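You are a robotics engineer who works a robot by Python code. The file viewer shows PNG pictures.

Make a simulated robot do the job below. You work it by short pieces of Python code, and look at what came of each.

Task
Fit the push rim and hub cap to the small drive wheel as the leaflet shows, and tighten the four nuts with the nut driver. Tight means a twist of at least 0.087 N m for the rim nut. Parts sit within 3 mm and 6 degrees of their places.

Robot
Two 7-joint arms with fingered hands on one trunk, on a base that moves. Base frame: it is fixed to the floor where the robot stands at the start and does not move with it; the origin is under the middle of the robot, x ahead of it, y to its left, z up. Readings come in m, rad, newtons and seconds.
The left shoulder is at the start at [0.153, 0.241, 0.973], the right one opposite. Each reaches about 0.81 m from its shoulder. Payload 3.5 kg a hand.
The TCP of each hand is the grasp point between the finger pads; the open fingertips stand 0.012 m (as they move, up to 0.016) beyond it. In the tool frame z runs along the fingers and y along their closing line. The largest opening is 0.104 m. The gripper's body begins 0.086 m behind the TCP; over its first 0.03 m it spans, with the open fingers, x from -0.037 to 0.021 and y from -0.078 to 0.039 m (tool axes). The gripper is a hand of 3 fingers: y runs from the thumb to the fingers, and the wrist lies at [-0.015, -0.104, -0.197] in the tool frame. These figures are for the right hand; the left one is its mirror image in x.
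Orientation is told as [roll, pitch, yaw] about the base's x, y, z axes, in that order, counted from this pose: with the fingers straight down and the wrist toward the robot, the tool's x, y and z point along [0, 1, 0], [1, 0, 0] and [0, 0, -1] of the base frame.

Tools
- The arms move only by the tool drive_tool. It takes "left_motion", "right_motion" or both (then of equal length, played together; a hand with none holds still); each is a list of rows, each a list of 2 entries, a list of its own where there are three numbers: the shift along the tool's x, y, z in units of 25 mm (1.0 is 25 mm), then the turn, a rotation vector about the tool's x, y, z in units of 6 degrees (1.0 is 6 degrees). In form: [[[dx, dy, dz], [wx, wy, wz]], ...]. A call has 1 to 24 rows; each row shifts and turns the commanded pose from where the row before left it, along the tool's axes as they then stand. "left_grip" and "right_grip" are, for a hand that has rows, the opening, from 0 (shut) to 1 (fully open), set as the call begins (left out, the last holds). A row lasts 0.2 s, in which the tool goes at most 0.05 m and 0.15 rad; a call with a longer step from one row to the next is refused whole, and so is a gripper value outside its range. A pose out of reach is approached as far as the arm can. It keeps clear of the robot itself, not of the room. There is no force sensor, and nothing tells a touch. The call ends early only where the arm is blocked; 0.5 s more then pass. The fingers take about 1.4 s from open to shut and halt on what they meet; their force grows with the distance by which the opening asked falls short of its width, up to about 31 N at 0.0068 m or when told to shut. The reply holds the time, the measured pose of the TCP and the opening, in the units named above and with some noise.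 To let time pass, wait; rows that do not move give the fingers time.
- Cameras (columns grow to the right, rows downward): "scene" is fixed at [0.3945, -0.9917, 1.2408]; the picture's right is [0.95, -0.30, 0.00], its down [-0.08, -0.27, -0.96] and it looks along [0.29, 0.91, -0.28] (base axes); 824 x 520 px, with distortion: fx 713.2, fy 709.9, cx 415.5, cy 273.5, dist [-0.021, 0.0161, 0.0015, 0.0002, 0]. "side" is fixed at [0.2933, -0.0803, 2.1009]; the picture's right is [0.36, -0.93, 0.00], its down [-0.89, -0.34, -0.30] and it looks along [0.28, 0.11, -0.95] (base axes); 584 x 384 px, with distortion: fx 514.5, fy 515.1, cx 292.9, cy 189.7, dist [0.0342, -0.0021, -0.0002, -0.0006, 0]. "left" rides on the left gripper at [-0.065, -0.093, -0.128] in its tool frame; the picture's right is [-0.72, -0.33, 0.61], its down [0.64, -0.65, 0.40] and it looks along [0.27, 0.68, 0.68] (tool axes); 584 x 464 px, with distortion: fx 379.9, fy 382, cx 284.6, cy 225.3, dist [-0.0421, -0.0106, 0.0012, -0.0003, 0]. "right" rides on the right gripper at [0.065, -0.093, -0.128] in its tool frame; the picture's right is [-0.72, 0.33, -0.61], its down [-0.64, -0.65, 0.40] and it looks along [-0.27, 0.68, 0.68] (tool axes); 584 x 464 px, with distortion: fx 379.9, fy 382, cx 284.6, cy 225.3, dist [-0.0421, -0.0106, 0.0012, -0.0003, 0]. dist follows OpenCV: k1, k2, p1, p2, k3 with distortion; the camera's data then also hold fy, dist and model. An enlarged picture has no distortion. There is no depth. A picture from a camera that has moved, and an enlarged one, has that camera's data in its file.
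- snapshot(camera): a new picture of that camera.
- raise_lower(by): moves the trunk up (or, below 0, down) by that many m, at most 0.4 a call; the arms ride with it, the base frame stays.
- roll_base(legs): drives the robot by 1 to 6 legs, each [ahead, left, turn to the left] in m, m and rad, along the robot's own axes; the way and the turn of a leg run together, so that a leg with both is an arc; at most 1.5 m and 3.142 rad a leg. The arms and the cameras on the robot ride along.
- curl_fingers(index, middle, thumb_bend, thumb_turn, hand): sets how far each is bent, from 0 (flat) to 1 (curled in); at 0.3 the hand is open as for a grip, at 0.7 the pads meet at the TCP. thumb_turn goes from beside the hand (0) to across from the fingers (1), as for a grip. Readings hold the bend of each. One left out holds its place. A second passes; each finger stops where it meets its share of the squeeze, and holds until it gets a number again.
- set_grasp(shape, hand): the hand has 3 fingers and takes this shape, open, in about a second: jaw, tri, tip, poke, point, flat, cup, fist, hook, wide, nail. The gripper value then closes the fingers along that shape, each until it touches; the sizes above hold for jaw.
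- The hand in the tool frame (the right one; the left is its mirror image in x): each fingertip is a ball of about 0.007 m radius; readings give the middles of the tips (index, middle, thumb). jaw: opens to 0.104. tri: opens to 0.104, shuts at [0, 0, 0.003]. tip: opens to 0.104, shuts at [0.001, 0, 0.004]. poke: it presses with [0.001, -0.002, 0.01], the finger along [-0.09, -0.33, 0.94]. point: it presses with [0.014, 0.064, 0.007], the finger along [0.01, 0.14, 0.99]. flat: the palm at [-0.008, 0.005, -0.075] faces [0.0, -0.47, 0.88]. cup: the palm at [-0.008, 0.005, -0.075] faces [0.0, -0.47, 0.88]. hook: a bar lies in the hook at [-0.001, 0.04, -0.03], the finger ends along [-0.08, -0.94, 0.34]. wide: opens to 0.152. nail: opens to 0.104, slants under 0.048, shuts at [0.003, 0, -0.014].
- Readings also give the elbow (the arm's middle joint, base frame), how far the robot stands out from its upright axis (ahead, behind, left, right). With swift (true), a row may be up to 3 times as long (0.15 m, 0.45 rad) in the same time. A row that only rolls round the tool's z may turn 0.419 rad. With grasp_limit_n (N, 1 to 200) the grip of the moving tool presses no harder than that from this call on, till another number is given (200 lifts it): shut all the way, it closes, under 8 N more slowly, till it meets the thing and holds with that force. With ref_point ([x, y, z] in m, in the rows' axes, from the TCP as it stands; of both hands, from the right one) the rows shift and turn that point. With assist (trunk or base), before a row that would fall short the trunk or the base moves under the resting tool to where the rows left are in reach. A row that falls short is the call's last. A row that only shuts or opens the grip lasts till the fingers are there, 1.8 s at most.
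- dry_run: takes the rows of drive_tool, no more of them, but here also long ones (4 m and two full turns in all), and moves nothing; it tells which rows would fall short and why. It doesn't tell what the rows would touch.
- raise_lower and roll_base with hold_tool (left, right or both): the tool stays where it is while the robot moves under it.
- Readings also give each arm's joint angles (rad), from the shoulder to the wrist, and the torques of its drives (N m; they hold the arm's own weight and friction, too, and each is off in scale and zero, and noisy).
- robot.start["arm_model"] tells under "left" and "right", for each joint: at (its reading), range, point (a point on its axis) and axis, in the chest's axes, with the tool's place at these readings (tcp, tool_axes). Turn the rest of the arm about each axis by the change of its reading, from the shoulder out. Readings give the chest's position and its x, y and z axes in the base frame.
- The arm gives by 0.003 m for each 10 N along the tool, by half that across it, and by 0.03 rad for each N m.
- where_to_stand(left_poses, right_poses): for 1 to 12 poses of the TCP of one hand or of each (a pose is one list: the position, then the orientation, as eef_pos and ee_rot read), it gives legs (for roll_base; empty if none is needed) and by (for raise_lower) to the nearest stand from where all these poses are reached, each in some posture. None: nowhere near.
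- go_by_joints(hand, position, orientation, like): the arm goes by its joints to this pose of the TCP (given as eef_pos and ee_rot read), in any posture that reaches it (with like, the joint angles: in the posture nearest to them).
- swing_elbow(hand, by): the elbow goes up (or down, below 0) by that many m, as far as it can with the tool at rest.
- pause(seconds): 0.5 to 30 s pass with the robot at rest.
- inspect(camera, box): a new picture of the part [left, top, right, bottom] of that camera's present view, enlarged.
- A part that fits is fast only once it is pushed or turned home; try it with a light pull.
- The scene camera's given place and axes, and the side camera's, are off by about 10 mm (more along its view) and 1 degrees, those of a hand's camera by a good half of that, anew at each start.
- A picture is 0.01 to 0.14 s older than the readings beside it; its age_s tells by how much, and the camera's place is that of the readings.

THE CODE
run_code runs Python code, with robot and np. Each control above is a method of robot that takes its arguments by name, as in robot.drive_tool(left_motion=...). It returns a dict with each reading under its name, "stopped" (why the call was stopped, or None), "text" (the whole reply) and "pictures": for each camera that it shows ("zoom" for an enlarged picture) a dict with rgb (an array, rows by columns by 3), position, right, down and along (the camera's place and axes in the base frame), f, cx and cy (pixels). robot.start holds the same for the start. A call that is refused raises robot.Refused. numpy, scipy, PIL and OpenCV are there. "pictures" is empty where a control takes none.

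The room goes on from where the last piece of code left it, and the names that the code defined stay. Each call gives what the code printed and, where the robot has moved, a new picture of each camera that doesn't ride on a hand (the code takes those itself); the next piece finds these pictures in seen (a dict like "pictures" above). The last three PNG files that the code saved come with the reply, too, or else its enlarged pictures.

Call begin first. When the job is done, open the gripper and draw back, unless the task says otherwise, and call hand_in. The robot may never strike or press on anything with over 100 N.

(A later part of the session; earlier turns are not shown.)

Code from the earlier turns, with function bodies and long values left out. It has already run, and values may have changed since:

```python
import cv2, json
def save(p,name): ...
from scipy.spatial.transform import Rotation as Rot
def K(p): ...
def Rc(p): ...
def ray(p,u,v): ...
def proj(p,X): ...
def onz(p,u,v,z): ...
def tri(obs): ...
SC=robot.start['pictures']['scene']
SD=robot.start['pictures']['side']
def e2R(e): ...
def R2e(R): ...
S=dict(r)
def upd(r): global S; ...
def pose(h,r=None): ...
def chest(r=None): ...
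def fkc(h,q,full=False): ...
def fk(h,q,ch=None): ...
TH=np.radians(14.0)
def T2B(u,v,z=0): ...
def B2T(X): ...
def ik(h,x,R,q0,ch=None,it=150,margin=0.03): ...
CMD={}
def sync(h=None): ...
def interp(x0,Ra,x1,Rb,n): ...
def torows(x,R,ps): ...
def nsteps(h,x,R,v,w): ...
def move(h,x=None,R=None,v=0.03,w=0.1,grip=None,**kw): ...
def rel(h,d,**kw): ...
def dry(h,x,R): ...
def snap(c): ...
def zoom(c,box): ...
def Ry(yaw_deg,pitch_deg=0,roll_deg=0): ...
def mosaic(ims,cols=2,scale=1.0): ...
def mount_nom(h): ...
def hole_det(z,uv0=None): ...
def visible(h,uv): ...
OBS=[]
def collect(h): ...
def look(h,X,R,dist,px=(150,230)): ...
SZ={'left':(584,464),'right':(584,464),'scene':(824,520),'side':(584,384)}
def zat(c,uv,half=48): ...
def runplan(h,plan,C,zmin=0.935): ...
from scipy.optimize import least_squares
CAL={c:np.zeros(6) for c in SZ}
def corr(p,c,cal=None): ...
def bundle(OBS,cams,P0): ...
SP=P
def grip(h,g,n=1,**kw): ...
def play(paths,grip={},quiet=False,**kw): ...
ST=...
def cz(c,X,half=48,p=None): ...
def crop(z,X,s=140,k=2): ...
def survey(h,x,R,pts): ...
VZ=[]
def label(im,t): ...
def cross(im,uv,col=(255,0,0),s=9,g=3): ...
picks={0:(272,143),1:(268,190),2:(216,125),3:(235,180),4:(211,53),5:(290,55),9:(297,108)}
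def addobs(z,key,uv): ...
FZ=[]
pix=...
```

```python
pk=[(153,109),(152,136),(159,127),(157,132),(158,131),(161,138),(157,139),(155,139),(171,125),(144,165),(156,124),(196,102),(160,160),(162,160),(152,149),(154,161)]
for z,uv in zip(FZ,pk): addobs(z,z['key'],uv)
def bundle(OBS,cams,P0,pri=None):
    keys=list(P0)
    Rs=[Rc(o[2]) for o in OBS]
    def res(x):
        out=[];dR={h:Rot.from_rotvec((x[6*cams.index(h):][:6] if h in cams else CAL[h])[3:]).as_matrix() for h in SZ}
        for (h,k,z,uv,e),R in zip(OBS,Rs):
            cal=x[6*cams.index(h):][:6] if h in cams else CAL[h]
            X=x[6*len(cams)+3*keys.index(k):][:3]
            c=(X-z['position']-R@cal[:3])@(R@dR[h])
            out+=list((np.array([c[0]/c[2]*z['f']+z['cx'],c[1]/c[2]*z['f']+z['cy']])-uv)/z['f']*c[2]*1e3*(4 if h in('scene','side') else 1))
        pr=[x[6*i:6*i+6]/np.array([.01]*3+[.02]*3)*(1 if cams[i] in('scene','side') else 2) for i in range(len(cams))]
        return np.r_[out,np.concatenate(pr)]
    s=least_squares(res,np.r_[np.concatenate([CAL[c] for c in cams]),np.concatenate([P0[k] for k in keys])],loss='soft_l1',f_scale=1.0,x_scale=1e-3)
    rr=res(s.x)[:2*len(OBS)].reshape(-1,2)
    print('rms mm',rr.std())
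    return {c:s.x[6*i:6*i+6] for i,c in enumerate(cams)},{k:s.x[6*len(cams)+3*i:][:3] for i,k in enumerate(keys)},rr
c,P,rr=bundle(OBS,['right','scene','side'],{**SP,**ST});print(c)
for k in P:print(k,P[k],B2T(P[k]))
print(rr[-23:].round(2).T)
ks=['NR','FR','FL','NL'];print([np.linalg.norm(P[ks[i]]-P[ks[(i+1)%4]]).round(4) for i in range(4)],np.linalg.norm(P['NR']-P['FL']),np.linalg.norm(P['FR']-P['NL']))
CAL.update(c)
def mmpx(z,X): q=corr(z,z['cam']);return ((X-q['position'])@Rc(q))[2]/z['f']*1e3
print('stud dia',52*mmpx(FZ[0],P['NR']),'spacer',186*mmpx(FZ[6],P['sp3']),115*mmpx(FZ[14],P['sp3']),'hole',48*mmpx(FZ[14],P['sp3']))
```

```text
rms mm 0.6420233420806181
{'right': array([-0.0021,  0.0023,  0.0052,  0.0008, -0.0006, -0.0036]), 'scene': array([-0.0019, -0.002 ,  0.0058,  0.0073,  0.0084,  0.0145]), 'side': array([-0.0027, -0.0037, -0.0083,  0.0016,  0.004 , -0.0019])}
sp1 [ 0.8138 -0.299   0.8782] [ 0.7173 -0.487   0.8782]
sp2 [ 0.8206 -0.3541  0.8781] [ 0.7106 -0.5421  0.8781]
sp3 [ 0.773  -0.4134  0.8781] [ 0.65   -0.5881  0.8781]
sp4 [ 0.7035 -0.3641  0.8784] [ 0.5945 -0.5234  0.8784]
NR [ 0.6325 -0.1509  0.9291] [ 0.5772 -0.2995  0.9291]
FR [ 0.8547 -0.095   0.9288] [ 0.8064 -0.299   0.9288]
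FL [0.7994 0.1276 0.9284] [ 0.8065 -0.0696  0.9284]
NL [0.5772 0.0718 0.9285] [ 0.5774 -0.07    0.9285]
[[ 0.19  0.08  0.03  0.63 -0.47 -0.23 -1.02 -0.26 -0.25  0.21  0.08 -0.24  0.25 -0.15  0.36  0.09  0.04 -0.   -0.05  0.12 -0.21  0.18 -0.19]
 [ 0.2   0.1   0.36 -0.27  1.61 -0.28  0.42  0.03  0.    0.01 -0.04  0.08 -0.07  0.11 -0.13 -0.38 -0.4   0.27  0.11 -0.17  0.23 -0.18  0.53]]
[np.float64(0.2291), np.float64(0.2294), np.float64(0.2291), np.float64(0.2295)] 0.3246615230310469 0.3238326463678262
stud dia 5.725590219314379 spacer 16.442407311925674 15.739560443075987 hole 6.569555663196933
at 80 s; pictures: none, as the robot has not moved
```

```python
SP={k:P[k] for k in SP};ST={k:P[k] for k in ST}
SCc=corr(SC,'scene');SDc=corr(SD,'side')
def cc(z): return corr(z,z['cam'])
def circ(X,r,ax=(0,0,1),n=48,ph=0):
    ax=np.array(ax,float);ax/=np.linalg.norm(ax);a=np.cross([0,1,0],ax) if abs(ax[1])<0.9 else np.cross([1,0,0],ax);a/=np.linalg.norm(a);b=np.cross(ax,a)
    t=ph+np.arange(n)*2*np.pi/n;return np.array(X)+r*(np.outer(np.cos(t),a)+np.outer(np.sin(t),b))
def drawp(im,z,pts,col=(255,0,0),closed=True):
    uv=proj(cc(z),pts);cv2.polylines(im,[np.round(uv*16).astype(np.int32)],closed,col,1,cv2.LINE_AA,4);return im
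def zline(z,X,uv):
    o,d=ray(cc(z),*uv);t=((np.array(X[:2])-o[:2])@d[:2])/(d[:2]@d[:2]);return o+t*d
M=[]
for X in[SP['sp3']-[0,0,0.01],np.array([0.788,-0.452,0.862]),ST['NR']-[0,0,0.018],np.array([0.657,-0.446,0.865])]:
    M.append(crop(cz('scene',X,69),X,300,2))
save(mosaic(M,2),'a.png')
M2=[]
for uv in[(491,185),(464,209),(502,217),(447,270)]:
    z=zat('side',uv,48);z['cam']='side';M2.append(crop(z,onz(SDc,*uv,0.9),75,4))
save(mosaic(M2,4),'b.png')
```

```text
at 80 s; pictures: a.png, b.png
```

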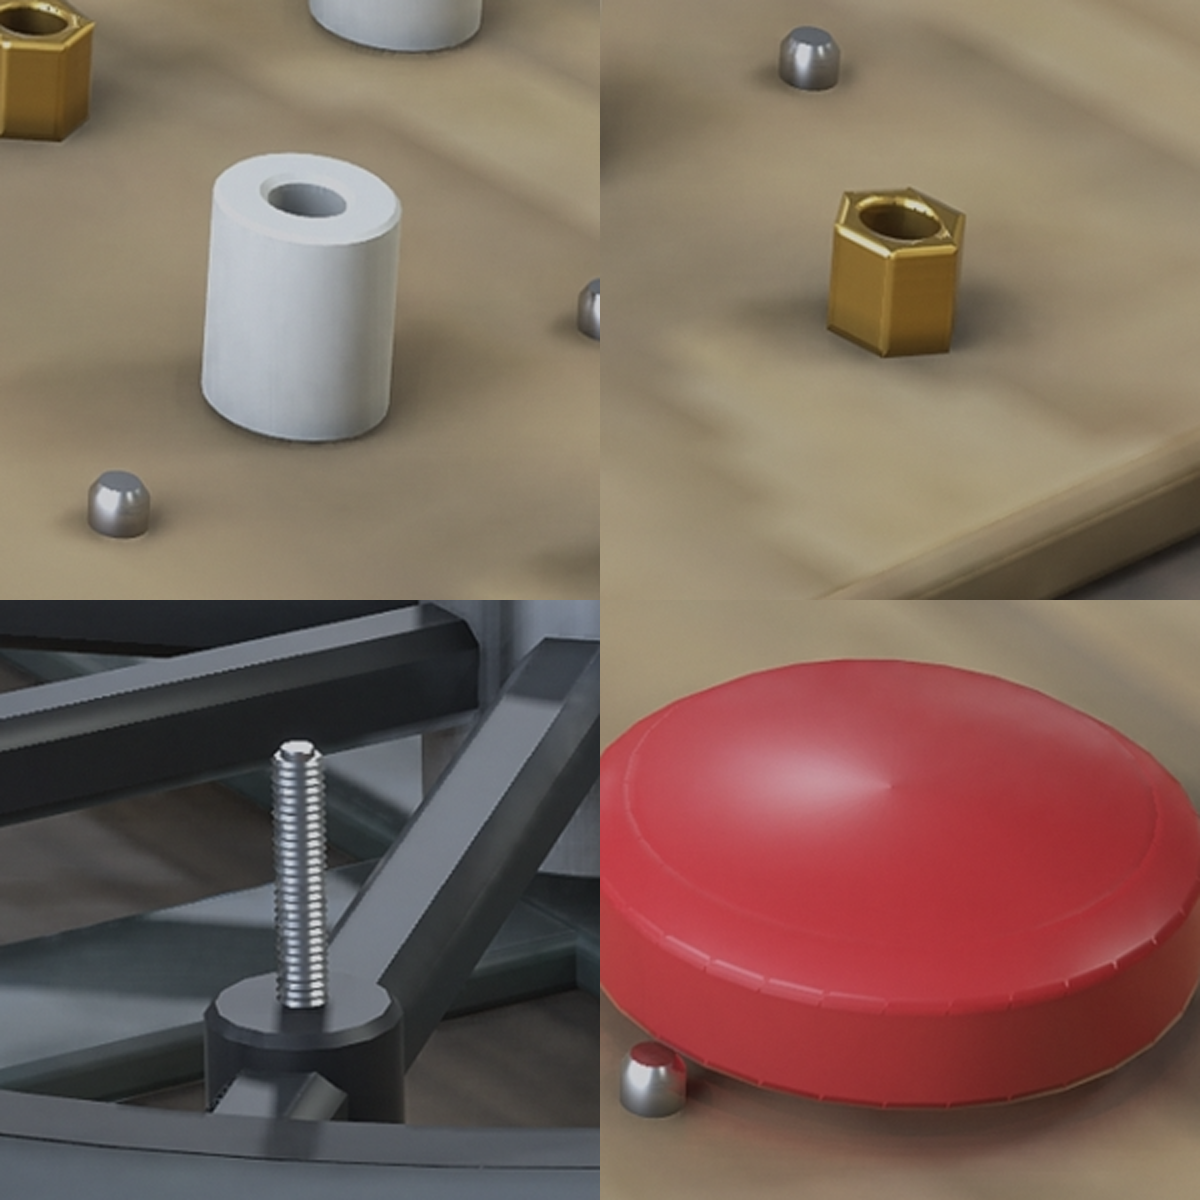

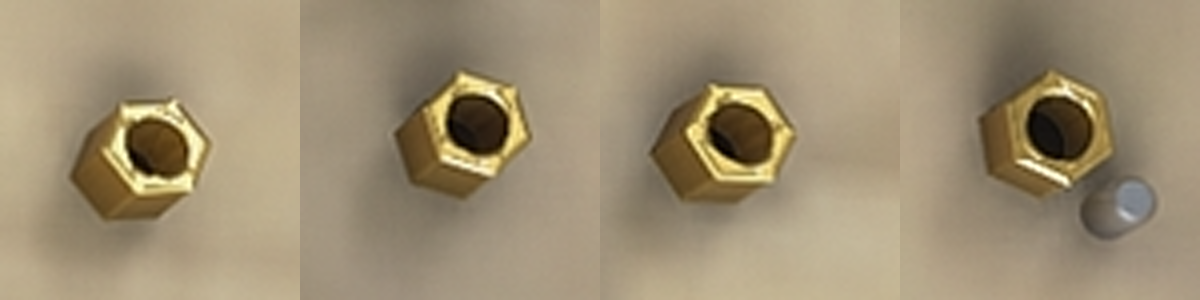

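```python
print('spacer top',zline(M[0],SP['sp3'],(307,196)),'bottom',zline(M[0],SP['sp3'],(295,394)))
X,e=tri([(cc(M[1]),300,216),(cc(M2[2]),142,132)]);print('nut3 top',X,e,'bottom',zline(M[1],X,(290,322)),'across',135*mmpx(M[1],X),'hole',78*mmpx(M[1],X))
print('boss top',zline(M[2],ST['NR'],(303,403)),'boss dia',200*mmpx(M[2],ST['NR']),'stud tip',zline(M[2],ST['NR'],(296,147)))
zt=X[2]
corners=[[(122,101),(175,99),(211,146),(191,193),(137,195),(102,148)],[(162,69),(215,86),(233,139),(197,176),(143,160),(125,107)],[(110,84),(165,84),(196,133),(174,183),(117,183),(86,133)],[(151,70),(205,94),(213,150),(169,185),(114,162),(105,105)]]
NUT={}
for i,(z,cs) in enumerate(zip(M2,corners)):
    W=np.array([onz(cc(z),*uv,zt-0.0003) for uv in cs]);c0=W.mean(0);a=np.arctan2(*(W-c0)[:,1::-1].T)
    ph=np.angle(np.exp(6j*a).mean())/6
    NUT[i+1]=(c0,ph);print(i+1,c0,B2T(c0),'R',np.linalg.norm(W-c0,axis=1).mean(),'corner dir (table frame)',np.degrees(ph-TH))
```

```text
spacer top [ 0.773  -0.4134  0.8783] bottom [ 0.7731 -0.4135  0.8589]
nut3 top [ 0.7887 -0.4499  0.8687] [0.0001, 0.0001] bottom [ 0.7887 -0.4499  0.8586] across 11.387866914012912 hole 6.57965643920746
boss top [ 0.6326 -0.151   0.8991] boss dia 21.78667441272104 stud tip [ 0.6325 -0.1509  0.9289]
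1 [ 0.8598 -0.4058  0.8684] [ 0.7361 -0.6017  0.8684] R 0.005882506911680078 corner dir (table frame) -21.250124239334845
2 [ 0.7775 -0.3599  0.8684] [ 0.6673 -0.5373  0.8684] R 0.005794521089255663 corner dir (table frame) -40.348270354869385
3 [ 0.7885 -0.4499  0.8684] [ 0.6563 -0.6273  0.8684] R 0.005925524439588474 corner dir (table frame) -24.44699100357536
4 [ 0.6134 -0.3597  0.8684] [ 0.5082 -0.4974  0.8684] R 0.005808318092803656 corner dir (table frame) 11.956813449803798
at 80 s; pictures: none, as the robot has not moved
```

```python
ZB=0.8586
z=zoom('side',[410,110,570,310]);z['cam']='side'
PINS=[onz(cc(z),*uv,ZB+0.008) for uv in[(320,175),(319,219),(317,265),(315,311)]]+[onz(cc(z),*uv,ZB+0.004) for uv in[(387,184),(387,228),(387,274),(387,320)]]
for p in PINS:print(B2T(p))
def clear(X,yaw,others,half=0.026):
    R=Ry(yaw);pts=[X+R@np.array([x,y,0]) for x,sg in[(0.009,1),(-0.009,1),(0,-1)] for y in np.linspace(0.012,half,5)*sg]
    return min(np.linalg.norm((p-o)[:2])-r-0.008 for p in pts for o,r in others)
for k in SP:
    oth=[(p,0.003) for p in PINS]+[(SP[j],0.008) for j in SP if j!=k]+[(NUT[j][0],0.006) for j in NUT]
    print(k,{y:round(clear(SP[k],y,oth)*1e3) for y in(0,15,30,45,60,75)})
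def settle(h,x,R=None,tol=0.0006,n=3):
    R=CMD[h][1] if R is None else R
    for i in range(n):
        xm,Rm=pose(h);d=x-xm;w=Rot.from_matrix(R@Rm.T).as_rotvec()
        if np.linalg.norm(d)<tol and np.linalg.norm(w)<0.005:break
        move(h,CMD[h][0]+d,Rot.from_rotvec(w).as_matrix()@CMD[h][1],quiet=True)
    xm,Rm=pose(h);print(h,'settled',((xm-x)*1e3).round(1),np.degrees(Rot.from_matrix(Rm@R.T).as_rotvec()).round(2))
move('right',SP['sp4']+[0,0,0.06],Ry(30),grip=0.33)
move('right',SP['sp4']+[0,0,0.025],Ry(30),v=0.012);settle('right',SP['sp4']+[0,0,0.025],Ry(30))
print(S['right_fingertips'])
def views(X,cams=('scene','right'),half={'scene':69,'right':70,'left':48,'side':48}):
    out=[]
    for c_ in cams: out.append(cz(c_,X,half[c_]))
    return out
V=views(SP['sp4']+[0,0,0.005]);ims=[]
for z in V:
    im=z['rgb'].copy();x,R=pose('right');drawp(im,z,circ(SP['sp4'],0.008))
    for t in S['right_fingertips']: cross(im,proj(cc(z),x+R@np.array(t)))
    ims.append(im)
save(mosaic(ims),'a.png')
```

```text
[ 0.6821 -0.5053  0.8666]
[ 0.6226 -0.5056  0.8666]
[ 0.562  -0.5046  0.8666]
[ 0.5031 -0.5036  0.8666]
[ 0.6817 -0.5938  0.8626]
[ 0.6223 -0.5941  0.8626]
[ 0.562  -0.5944  0.8626]
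[ 0.5033 -0.5947  0.8626]
sp1 {0: 10, 15: 4, 30: 3, 45: 6, 60: 12, 75: 14}
sp2 {0: 4, 15: 8, 30: 13, 45: 15, 60: 12, 75: 13}
sp3 {0: -5, 15: -8, 30: -2, 45: 4, 60: 10, 75: 5}
sp4 {0: -2, 15: -5, 30: -1, 45: -4, 60: -4, 75: 3}
right at [ 0.7042 -0.3603  0.9376] [0.005, 0.004, 0.77] err mm [ 0.7  3.8 -0.8] deg [0.05 0.36 0.12] gap 0.0332
right at [ 0.703  -0.3642  0.9031] [0.003, 0.003, 0.77] err mm [-0.5 -0.1 -0.3] deg [0.   0.24 0.12] gap 0.0332
right settled [-0.5 -0.1 -0.3] [0.   0.24 0.12]
[[0.0089, 0.024, 0.004], [-0.009, 0.0242, 0.0041], [0.0004, -0.0249, 0.0037]]
at 83 s; pictures: scene, side, a.png
```

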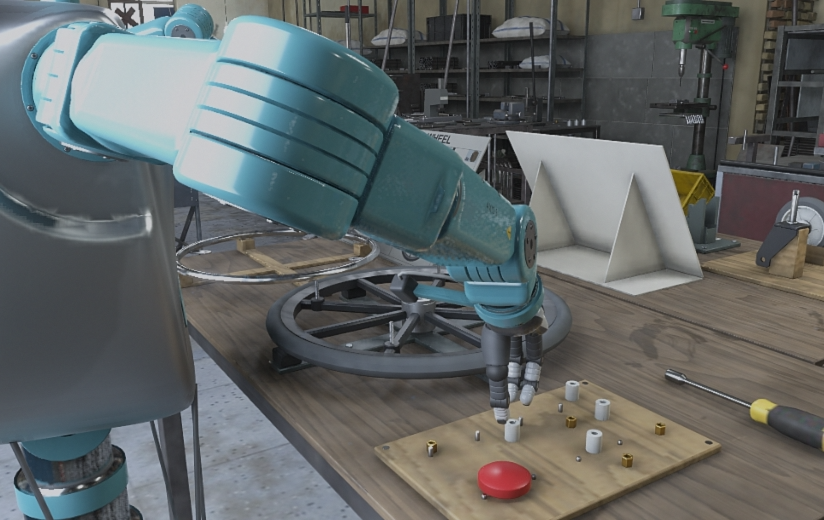

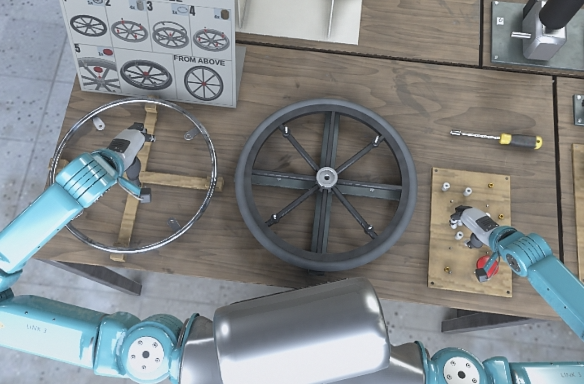

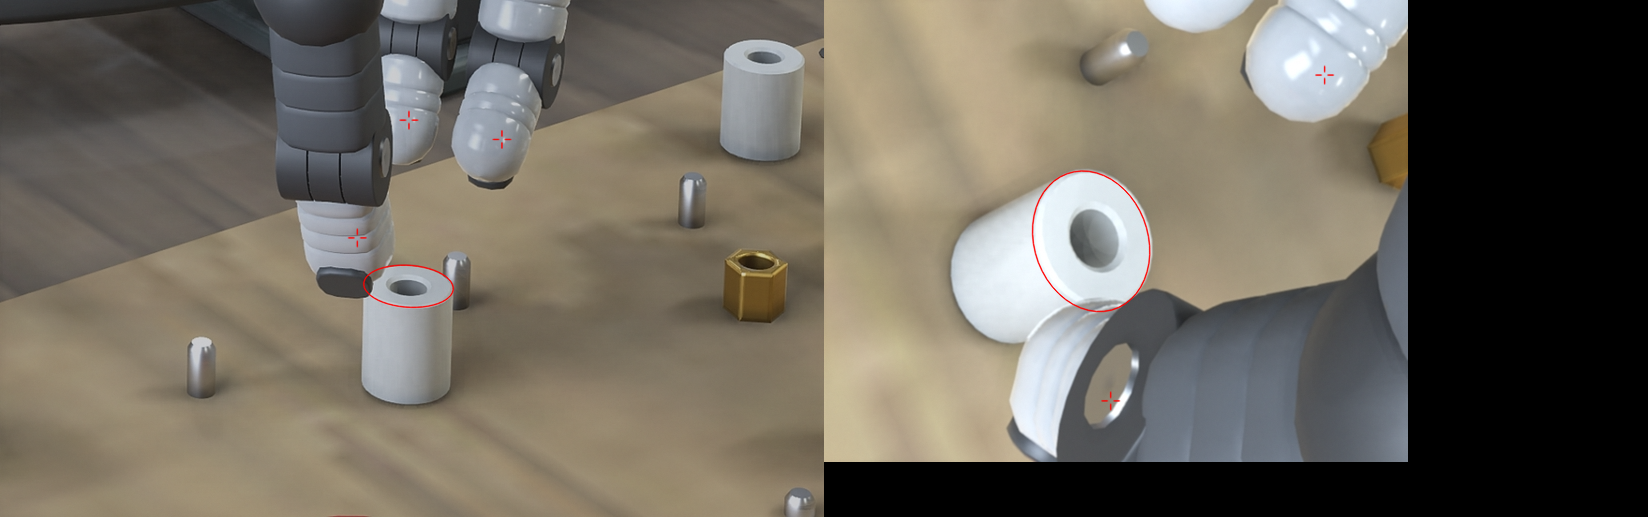

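```python
grip('right',0.26);print(S['right_fingertips'],S['right_finger_gap'])
x,R=pose('right')
V=[crop(cz('scene',x+R@[0,0.005,0.004],69),x+R@[0,0.005,0.004],280,2),cz('right',x+R@[0,0.003,0.008],70)];ims=[]
def ball(im,z,X,r,col=(255,0,0)):
    return drawp(im,z,circ(X,r,X-cc(z)['position']),col)
for z in V:
    im=z['rgb'].copy()
    for t in S['right_fingertips']: ball(im,z,x+R@np.array(t),0.007)
    ims.append(im)
save(mosaic(ims),'a.png')
```

```text
[[0.0086, 0.0188, 0.0043], [-0.0091, 0.0197, 0.003], [0.0, -0.0155, 0.0021]] 0.0251
at 84 s; pictures: scene, side, a.png
```

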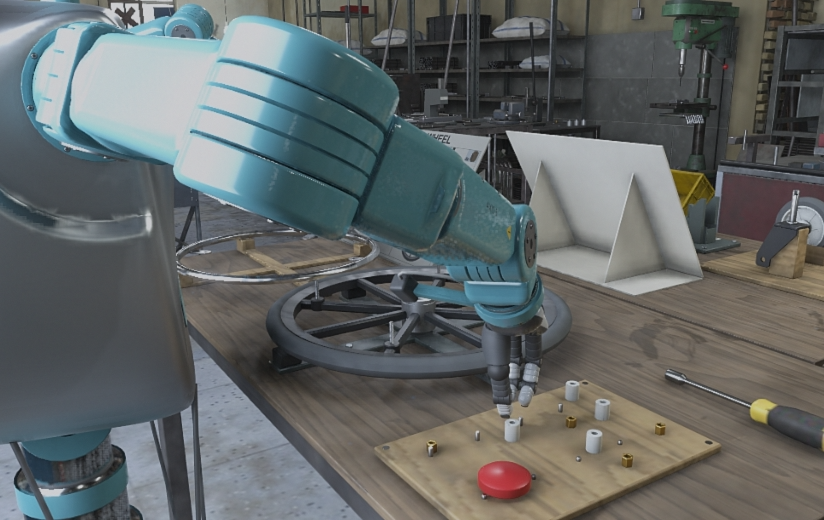

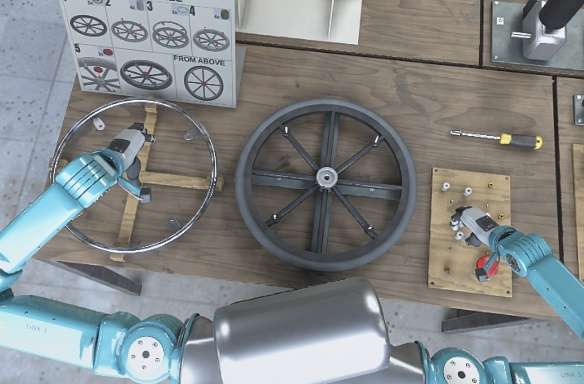

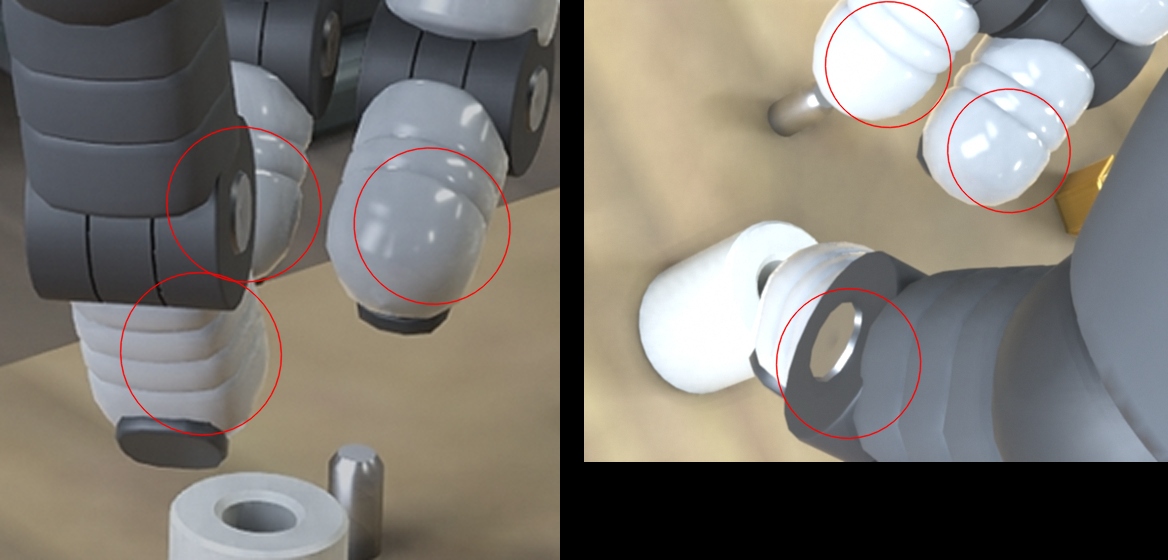

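```python
X,e=tri([(cc(V[0]),405,239),(cc(V[1]),399,145)]);print(R.T@(X-x),e,S['right_fingertips'][1])
X,e=tri([(cc(V[0]),225,208),(cc(V[1]),291,59)]);print(R.T@(X-x),e,S['right_fingertips'][0])
OFF=np.array([0.002,0,0.001])
def tipview(h='right',cams=('scene','right'),X=None,extra=None):
    x,R=pose(h);X=x+R@[0,0,0.008] if X is None else X;V=[];ims=[]
    for c_ in cams:
        z=crop(cz(c_,X,69),X,280,2) if c_=='scene' else cz(c_,X,70 if c_==h else 48)
        V.append(z);im=z['rgb'].copy()
        if extra: extra(im,z)
        ims.append(im)
    save(mosaic(ims,len(ims)),'a.png');return V
grip('right',0.30);print(S['right_fingertips'])
Rg=Ry(30);tg=SP['sp4']+[0,0,-0.001]-Rg@OFF
move('right',tg+[0,0,0.018],Rg,v=0.008);settle('right',tg+[0,0,0.018],Rg)
rel('right',[0,0,-0.018],v=0.005);settle('right',tg,Rg)
V=tipview(extra=lambda im,z:drawp(im,z,circ(SP['sp4'],0.008)))
```

```text
[-0.0068  0.0193  0.0047] [0.0, 0.0] [-0.0091, 0.0197, 0.003]
[0.0101 0.0184 0.0048] [0.0001, 0.0001] [0.0086, 0.0188, 0.0043]
[[0.008, 0.0221, 0.0042], [-0.0088, 0.0221, 0.0044], [-0.0003, -0.0236, 0.0033]]
right at [ 0.7052 -0.3643  0.8964] [0.003, 0.005, 0.771] err mm [0.4 1.2 0. ] deg [-0.08  0.33  0.17] gap 0.0306
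right settled [-0.8 -0.5  0.3] [-0.09 -0.32  0.12]
right at [ 0.705  -0.3681  0.8798] [-0.005, -0.003, 0.77] err mm [1.  0.5 1.3] deg [ 0.04 -0.12  0.13] gap 0.0306
right settled [ 0.8 -2.1 -0.2] [ 0.36 -0.37 -0.4 ]
at 90 s; pictures: scene, side, a.png
```

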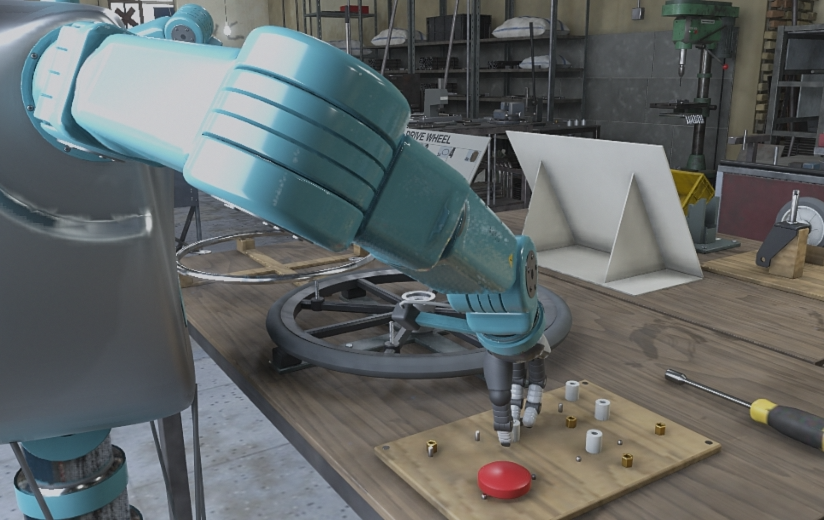

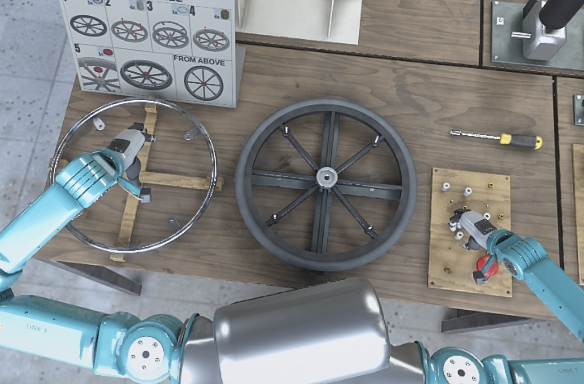

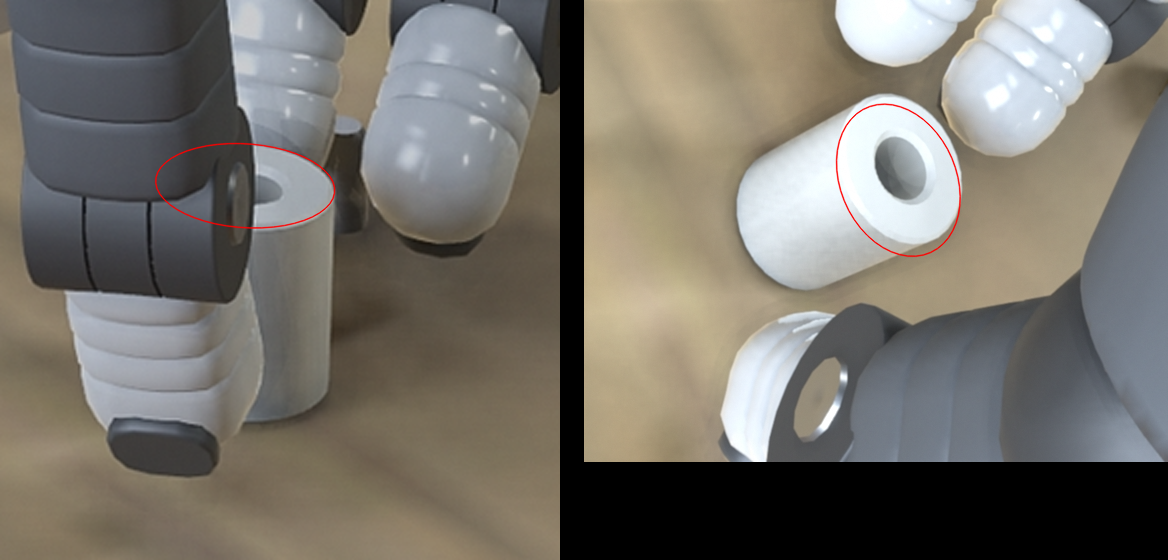

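```python
def toolray(z,uv):
    h=z['cam'];t,M=mount_nom(h);t=t+M@CAL[h][:3];M=M@Rot.from_rotvec(CAL[h][3:]).as_matrix()
    d=M@np.array([(uv[0]-z['cx'])/z['f'],(uv[1]-z['cy'])/z['f'],1]);return t,d/np.linalg.norm(d)
def ontool(z,uv,zt):
    o,d=toolray(z,uv);return o+d*(zt-o[2])/d[2]
def toolpx(h,Xt):
    t,M=mount_nom(h);t=t+M@CAL[h][:3];M=M@Rot.from_rotvec(CAL[h][3:]).as_matrix();c=(np.array(Xt)-t)@M
    return np.array([284.6+379.9*c[0]/c[2],225.3+382*c[1]/c[2]])
def zt(h,Xt,half=48):
    z=zat(h,toolpx(h,Xt),half);z['cam']=h;return z
def meas():
    z=zt('right',[0.002,0,0]);e=hole_det(z);x,R=pose('right')
    return ontool(z,e[0],0.0)[:2]*1e3,(R.T@(SP['sp4']-x))*1e3
print(meas())
Rg=CMD['right'][1]
for d in[(0,0,0)]*2+[(0.5,0,0)]*4+[(-0.5,0,0)]*4+[(0,0.5,0)]*4+[(0,-0.5,0)]*2:
    rel('right',Rg@np.array(d)*1e-3,quiet=True);a,b=meas();print(d,a.round(2),b.round(1))
```

```text
(array([3.0406, 0.595 ]), array([ 4.0302,  0.8813, -0.1919]))
Traceback (most recent call last):
  File "code25", line 17, in <module>
    rel('right',Rg@np.array(d)*1e-3,quiet=True);a,b=meas();print(d,a.round(2),b.round(1))
                                                    ~~~~^^
  File "code25", line 13, in meas
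    return ontool(z,e[0],0.0)[:2]*1e3,(R.T@(SP['sp4']-x))*1e3
                    ~^^^
TypeError: 'NoneType' object is not subscriptable
at 90 s; pictures: scene, side, 237_zoom.png, 239_zoom.png
```

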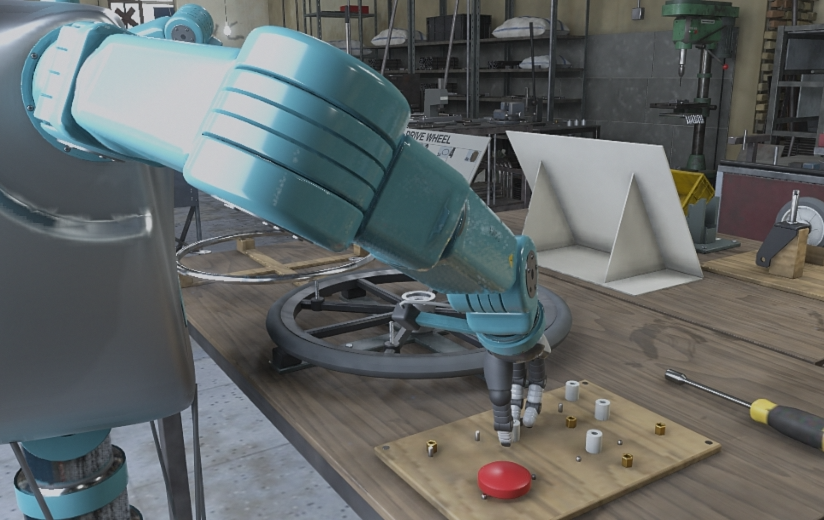

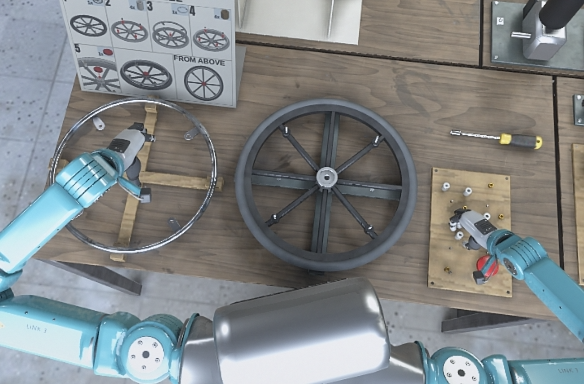

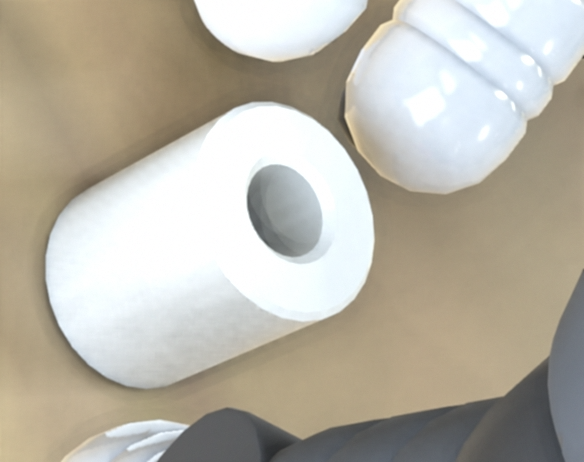

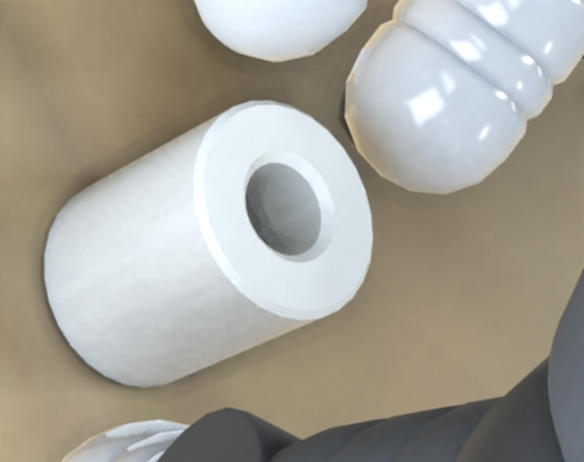

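```python
def hole_det(z,uv0=None,maxd=170):
    g=cv2.GaussianBlur(z['rgb'],(0,0),1.0).astype(float);mn=g.min(2)
    uv0=np.array(z['rgb'].shape[1::-1])/2 if uv0 is None else uv0;c_=[]
    for th in(0.86,0.82,0.78,0.74,0.70,0.66):
        w=(mn>th*np.percentile(mn,99.0)).astype(np.uint8)
        cs,hi=cv2.findContours(w,cv2.RETR_CCOMP,cv2.CHAIN_APPROX_NONE)
        if hi is None:continue
        for c,hh in zip(cs,hi[0]):
            if hh[3]<0 or len(c)<50: continue
            e=cv2.fitEllipse(c);pts=c[:,0,:]-np.array(e[0]);a=np.radians(e[2]);q=pts@np.array([[np.cos(a),-np.sin(a)],[np.sin(a),np.cos(a)]])
            r=np.hypot(q[:,0]/e[1][0]*2,q[:,1]/e[1][1]*2)
            if np.linalg.norm(np.array(e[0])-uv0)<maxd and min(e[1])/max(e[1])>0.3: c_.append((r.std(),e))
    if not c_:return None
    b=min(c_,key=lambda t:t[0]);return b[1] if b[0]<0.04 else None
print(meas())
for d in[(0,0,0)]*2+[(0.5,0,0)]*4+[(-0.5,0,0)]*4+[(0,0.5,0)]*4+[(0,-0.5,0)]*3:
    rel('right',Rg@np.array(d)*1e-3,quiet=True);a,b=meas();print(d,a.round(2),b.round(1),S['right_joint angles'])
save(np.zeros((8,8,3),np.uint8),'a.png')
```

```text
(array([3.4122, 0.6434]), array([ 4.1026,  0.9503, -0.1913]))
(0, 0, 0) [3.46 0.67] [ 4.2  0.9 -0.2] [1.269, 1.518, -1.703, 2.044, 1.175, -0.452, 0.159]
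(0, 0, 0) [3.48 0.63] [ 4.2  0.9 -0.1] [1.269, 1.518, -1.703, 2.044, 1.175, -0.452, 0.159]
(0.5, 0, 0) [3.46 0.64] [ 4.2  0.9 -0.1] [1.269, 1.518, -1.703, 2.044, 1.175, -0.452, 0.159]
(0.5, 0, 0) [2.78 0.84] [3.6 1.2 0. ] [1.269, 1.52, -1.703, 2.047, 1.168, -0.452, 0.164]
(0.5, 0, 0) [ 2.47 -0.57] [ 2.6  1.6 -0.5] [1.269, 1.52, -1.702, 2.049, 1.166, -0.457, 0.169]
(0.5, 0, 0) [ 1.53 -0.43] [ 0.2 -0.   1. ] [1.269, 1.522, -1.702, 2.054, 1.159, -0.457, 0.176]
(-0.5, 0, 0) [ 1.23 -0.24] [0.1 0.1 0.9] [1.269, 1.522, -1.702, 2.056, 1.157, -0.457, 0.178]
(-0.5, 0, 0) [ 2.2  -0.34] [0.8 0.2 1.4] [1.269, 1.52, -1.702, 2.051, 1.164, -0.457, 0.171]
(-0.5, 0, 0) [3.05 0.57] [2.  0.7 0.4] [1.267, 1.518, -1.702, 2.046, 1.173, -0.454, 0.161]
(-0.5, 0, 0) [3.15 0.54] [2.  0.8 0.5] [1.267, 1.52, -1.702, 2.046, 1.173, -0.454, 0.161]
(0, 0.5, 0) [ 2.83 -0.21] [ 2.5 -0.3  0.3] [1.267, 1.517, -1.702, 2.046, 1.168, -0.454, 0.166]
(0, 0.5, 0) [ 2.36 -1.11] [ 1.2 -0.7 -0.6] [1.267, 1.515, -1.7, 2.046, 1.164, -0.456, 0.171]
(0, 0.5, 0) [ 3.07 -1.58] [ 3.2 -2.  -0.1] [1.267, 1.513, -1.7, 2.042, 1.171, -0.456, 0.166]
(0, 0.5, 0) [ 3.26 -1.76] [ 3.4 -2.1 -0. ] [1.269, 1.513, -1.7, 2.042, 1.171, -0.457, 0.166]
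(0, -0.5, 0) [ 3.27 -1.77] [ 3.4 -2.1 -0. ] [1.269, 1.513, -1.7, 2.042, 1.171, -0.457, 0.166]
(0, -0.5, 0) [ 3.69 -1.06] [ 4.2  0.2 -1.1] [1.267, 1.515, -1.7, 2.042, 1.175, -0.456, 0.159]
(0, -0.5, 0) [ 2.97 -0.56] [ 3.6 -0.5 -0.2] [1.267, 1.517, -1.7, 2.046, 1.168, -0.456, 0.166]
at 97 s; pictures: scene, side, a.png
```

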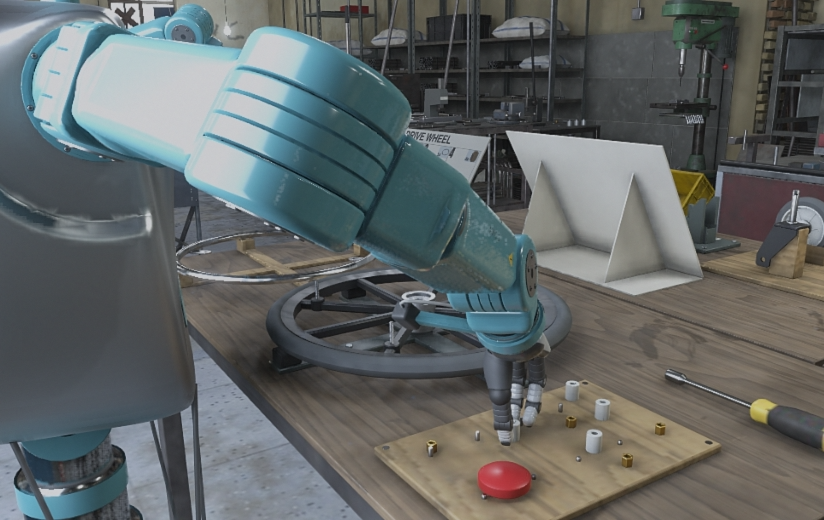

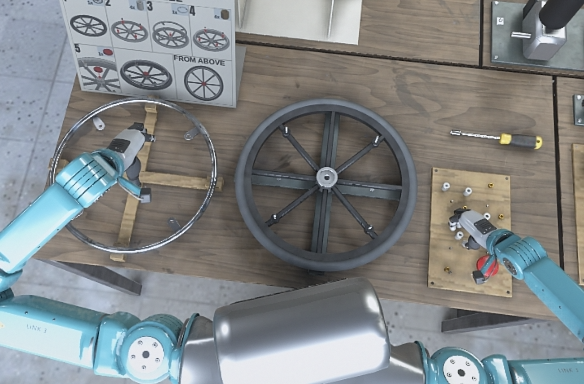

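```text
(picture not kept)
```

```python
rel('right',Rg@np.array([0.001,-0.0015,0]),quiet=True);print(meas())
grip('right',0.0,grasp_limit_n=6);upd(robot.pause(seconds=0.5));print(S['right_finger_gap'],S['right_fingertips'])
V0=tipview(extra=lambda im,z:drawp(im,z,circ(SP['sp4'],0.008)));import shutil;shutil.copy('a.png','b.png')
rel('right',[0,0,0.024],v=0.008);print(S['right_fingertips'])
V=tipview()
```

```text
(array([0.7385, 1.9603]), array([ 0.0103,  1.3385, -0.7878]))
0.0096 [[0.0092, 0.0121, 0.0027], [-0.008, 0.0099, 0.004], [-0.0003, -0.0118, 0.0029]]
right at [ 0.7023 -0.3652  0.9025] [0.001, -0.009, 0.761] err mm [-0.7  1.7  0.2] deg [ 0.37  0.11 -0.04] gap 0.0096
[[0.0092, 0.0121, 0.0027], [-0.008, 0.0099, 0.004], [-0.0003, -0.0118, 0.0029]]
at 101 s; pictures: scene, side, b.png, a.png
```

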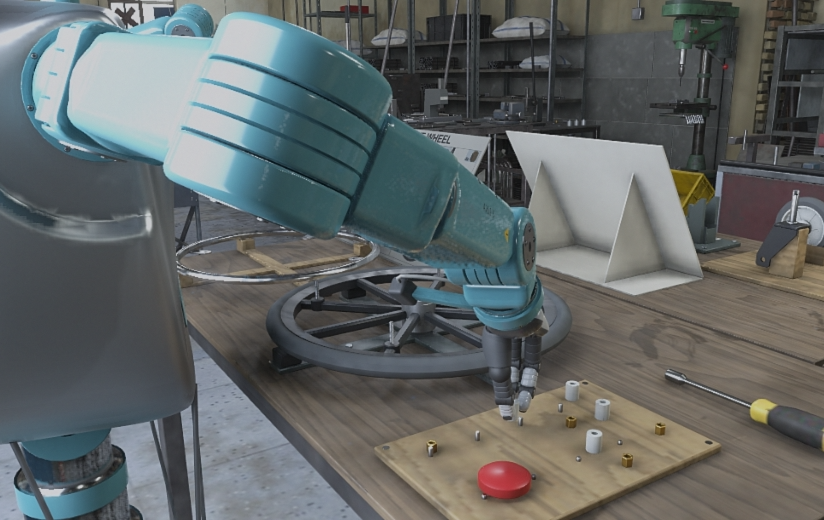

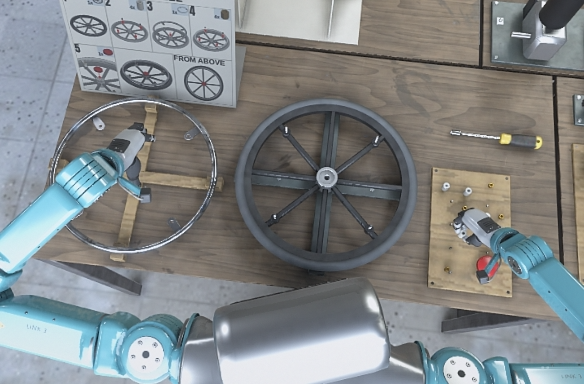

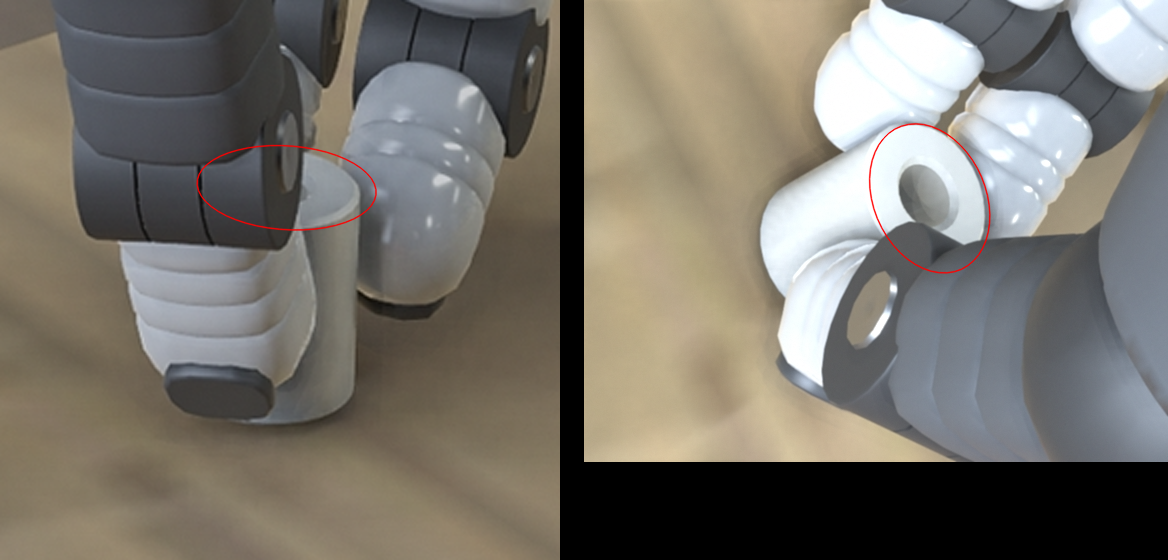

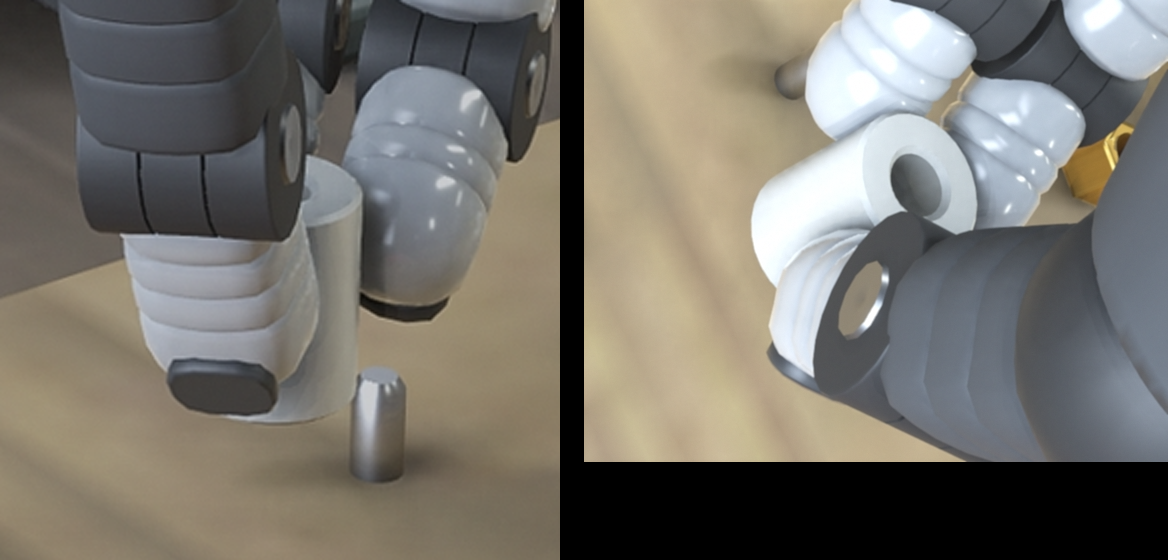

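```python
for k in ST:
    print(k,{y:(round(ik('right',ST[k]+[0,0,0.02],Ry(y),S['right_joint angles'])[1],4),ik('right',ST[k]+[0,0,0.02],Ry(y),S['right_joint angles'])[0][3].round(2)) for y in(0,15,30,45)})
z=zt('right',[0.002,0,0.005],60);e=hole_det(z);print(e, e and ontool(z,e[0],-0.0005))
GT=np.array([0.0018,0.0015,-0.0005])
rel('right',[0,0,0.075])
Rg=Ry(30);tg=ST['NR']+[0,0,0.020+0.008]-Rg@GT
move('right',tg+[0,0,0.02],Rg);move('right',tg,Rg,v=0.008)
def spmodel(im,z,top,ax=np.array([0,0,1.]),r=0.008,L=0.02,col=(255,0,0)):
    drawp(im,z,circ(top,r,ax),col);drawp(im,z,circ(top-ax*L,r,ax),col);drawp(im,z,circ(top,0.0033,ax),col)
def stmodel(im,z,k,col=(0,255,0)):
    X=ST[k];drawp(im,z,circ(X,0.0018),col);drawp(im,z,circ(X-[0,0,0.0298],0.0028),col);drawp(im,z,circ(X-[0,0,0.0298],0.0098),col)
x,R=pose('right')
V=tipview(X=ST['NR']+[0,0,0.004],extra=lambda im,z:(spmodel(im,z,x+R@GT),stmodel(im,z,'NR')))
```

```text
NR {0: (np.float64(0.0), np.float64(2.45)), 15: (np.float64(0.0), np.float64(2.45)), 30: (np.float64(0.0001), np.float64(2.42)), 45: (np.float64(0.0001), np.float64(2.36))}
FR {0: (np.float64(0.0), np.float64(1.49)), 15: (np.float64(0.0), np.float64(1.47)), 30: (np.float64(0.0001), np.float64(1.41)), 45: (np.float64(0.0001), np.float64(1.29))}
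FL {0: (np.float64(0.0), np.float64(0.77)), 15: (np.float64(0.0), np.float64(0.87)), 30: (np.float64(0.0), np.float64(0.87)), 45: (np.float64(0.0), np.float64(0.78))}
NL {0: (np.float64(0.0), np.float64(1.84)), 15: (np.float64(0.0), np.float64(1.91)), 30: (np.float64(0.0001), np.float64(1.95)), 45: (np.float64(0.0), np.float64(1.95))}
None None
right at [ 0.7017 -0.3674  0.9773] [0.001, -0.009, 0.761] err mm [-1.3 -0.5  0. ] deg [ 0.37  0.11 -0.04] gap 0.0096
right at [ 0.635  -0.152   0.9798] [0.004, -0.006, 0.767] err mm [2.3 1.3 3.2] deg [ 0.4  -0.09 -0.05] gap 0.0095
right at [ 0.6341 -0.152   0.9573] [0.006, -0.003, 0.768] err mm [1.4 1.3 0.7] deg [0.37 0.12 0.  ] gap 0.0095
at 106 s; pictures: scene, side, a.png
```

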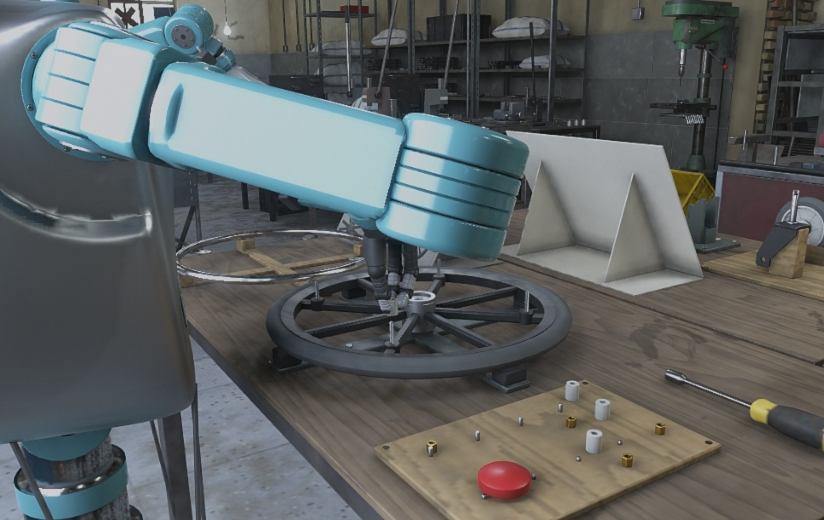

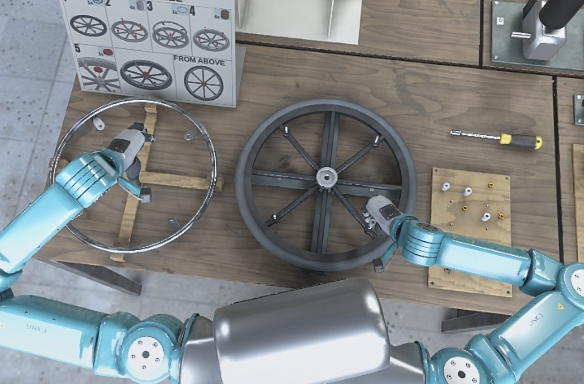

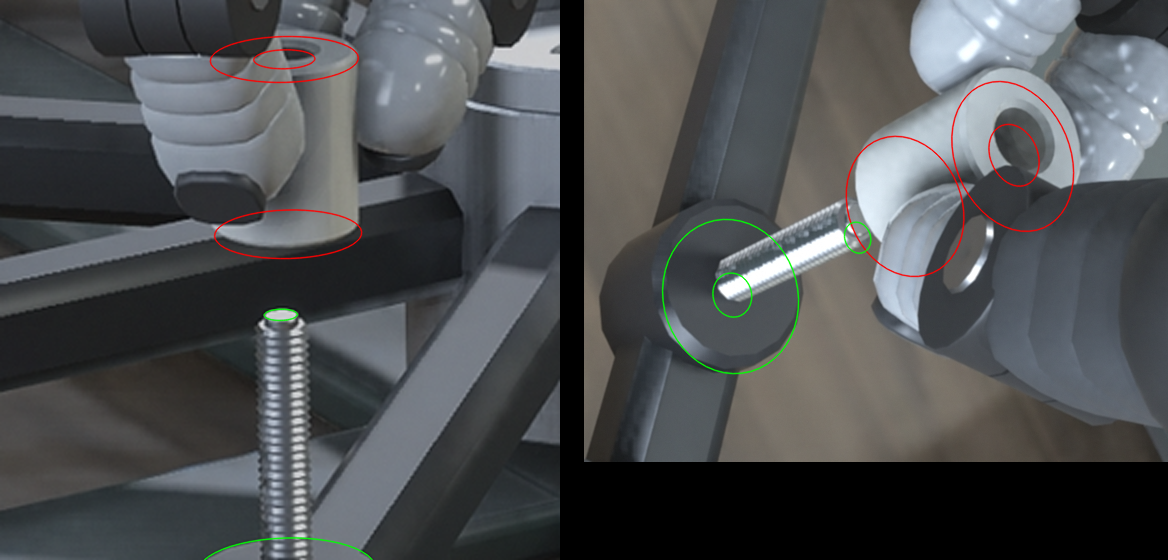

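```python
def shifted(z,X,uv):
    q=cc(z);o,d=ray(q,*uv);dist=np.linalg.norm(X-o);q['position']=X-d*dist;return q
qh=shifted(V[1],ST['NR']-[0,0,0.0298],(151,281));print('cam shift',(qh['position']-cc(V[1])['position'])*1e3)
top,e=tri([(cc(V[0]),283,49),(qh,440,138)]);print((top-ST['NR'])*1e3,e)
bot,e=tri([(cc(V[0]),285,223),(qh,330,193)]);print((bot-ST['NR'])*1e3,e)
def line_off(obs,X):
    # horizontal offset of a point from the vertical line through X, from the vertical planes of the rays
    A=[];b=[]
    for q,u,v in obs:
        o,d=ray(q,u,v);n=np.array([-d[1],d[0]]);n/=np.linalg.norm(n);A.append(n);b.append(n@(o[:2]-X[:2]))
    return np.linalg.lstsq(np.array(A),np.array(b),rcond=None)[0]*1e3,np.array(b)*1e3
print(line_off([(cc(V[0]),285,223),(qh,330,193)],ST['NR']),line_off([(cc(V[0]),283,49),(qh,440,138)],ST['NR']))
```

```text
cam shift [-0.5827 -1.5156 -0.5084]
[ 1.2504  0.9589 29.9623] [0.0, 0.0]
[ 0.8808  0.5818 10.19  ] [0.0001, 0.0001]
(array([0.9259, 0.5981]), array([-0.7256,  0.4167])) (array([1.2327, 0.9528]), array([-0.9227,  0.7049]))
at 106 s; pictures: none, as the robot has not moved
```

```python
GT=np.r_[ontool(V[1],(440,138),-0.001)];print(GT)
rel('right',[-0.0009,-0.0006,-0.007],v=0.004)
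def ideal(k,hb): return lambda im,z:(spmodel(im,z,ST[k]+[0,0,hb+0.02]),stmodel(im,z,k))
V=tipview(X=ST['NR']+[0,0,0.004],extra=ideal('NR',0.003))
```

```text
[ 0.002   0.0009 -0.001 ]
right at [ 0.6339 -0.1532  0.9508] [0.006, -0.003, 0.768] err mm [2.1 0.7 1.2] deg [0.37 0.12 0.  ] gap 0.0095
at 106 s; pictures: scene, side, a.png
```

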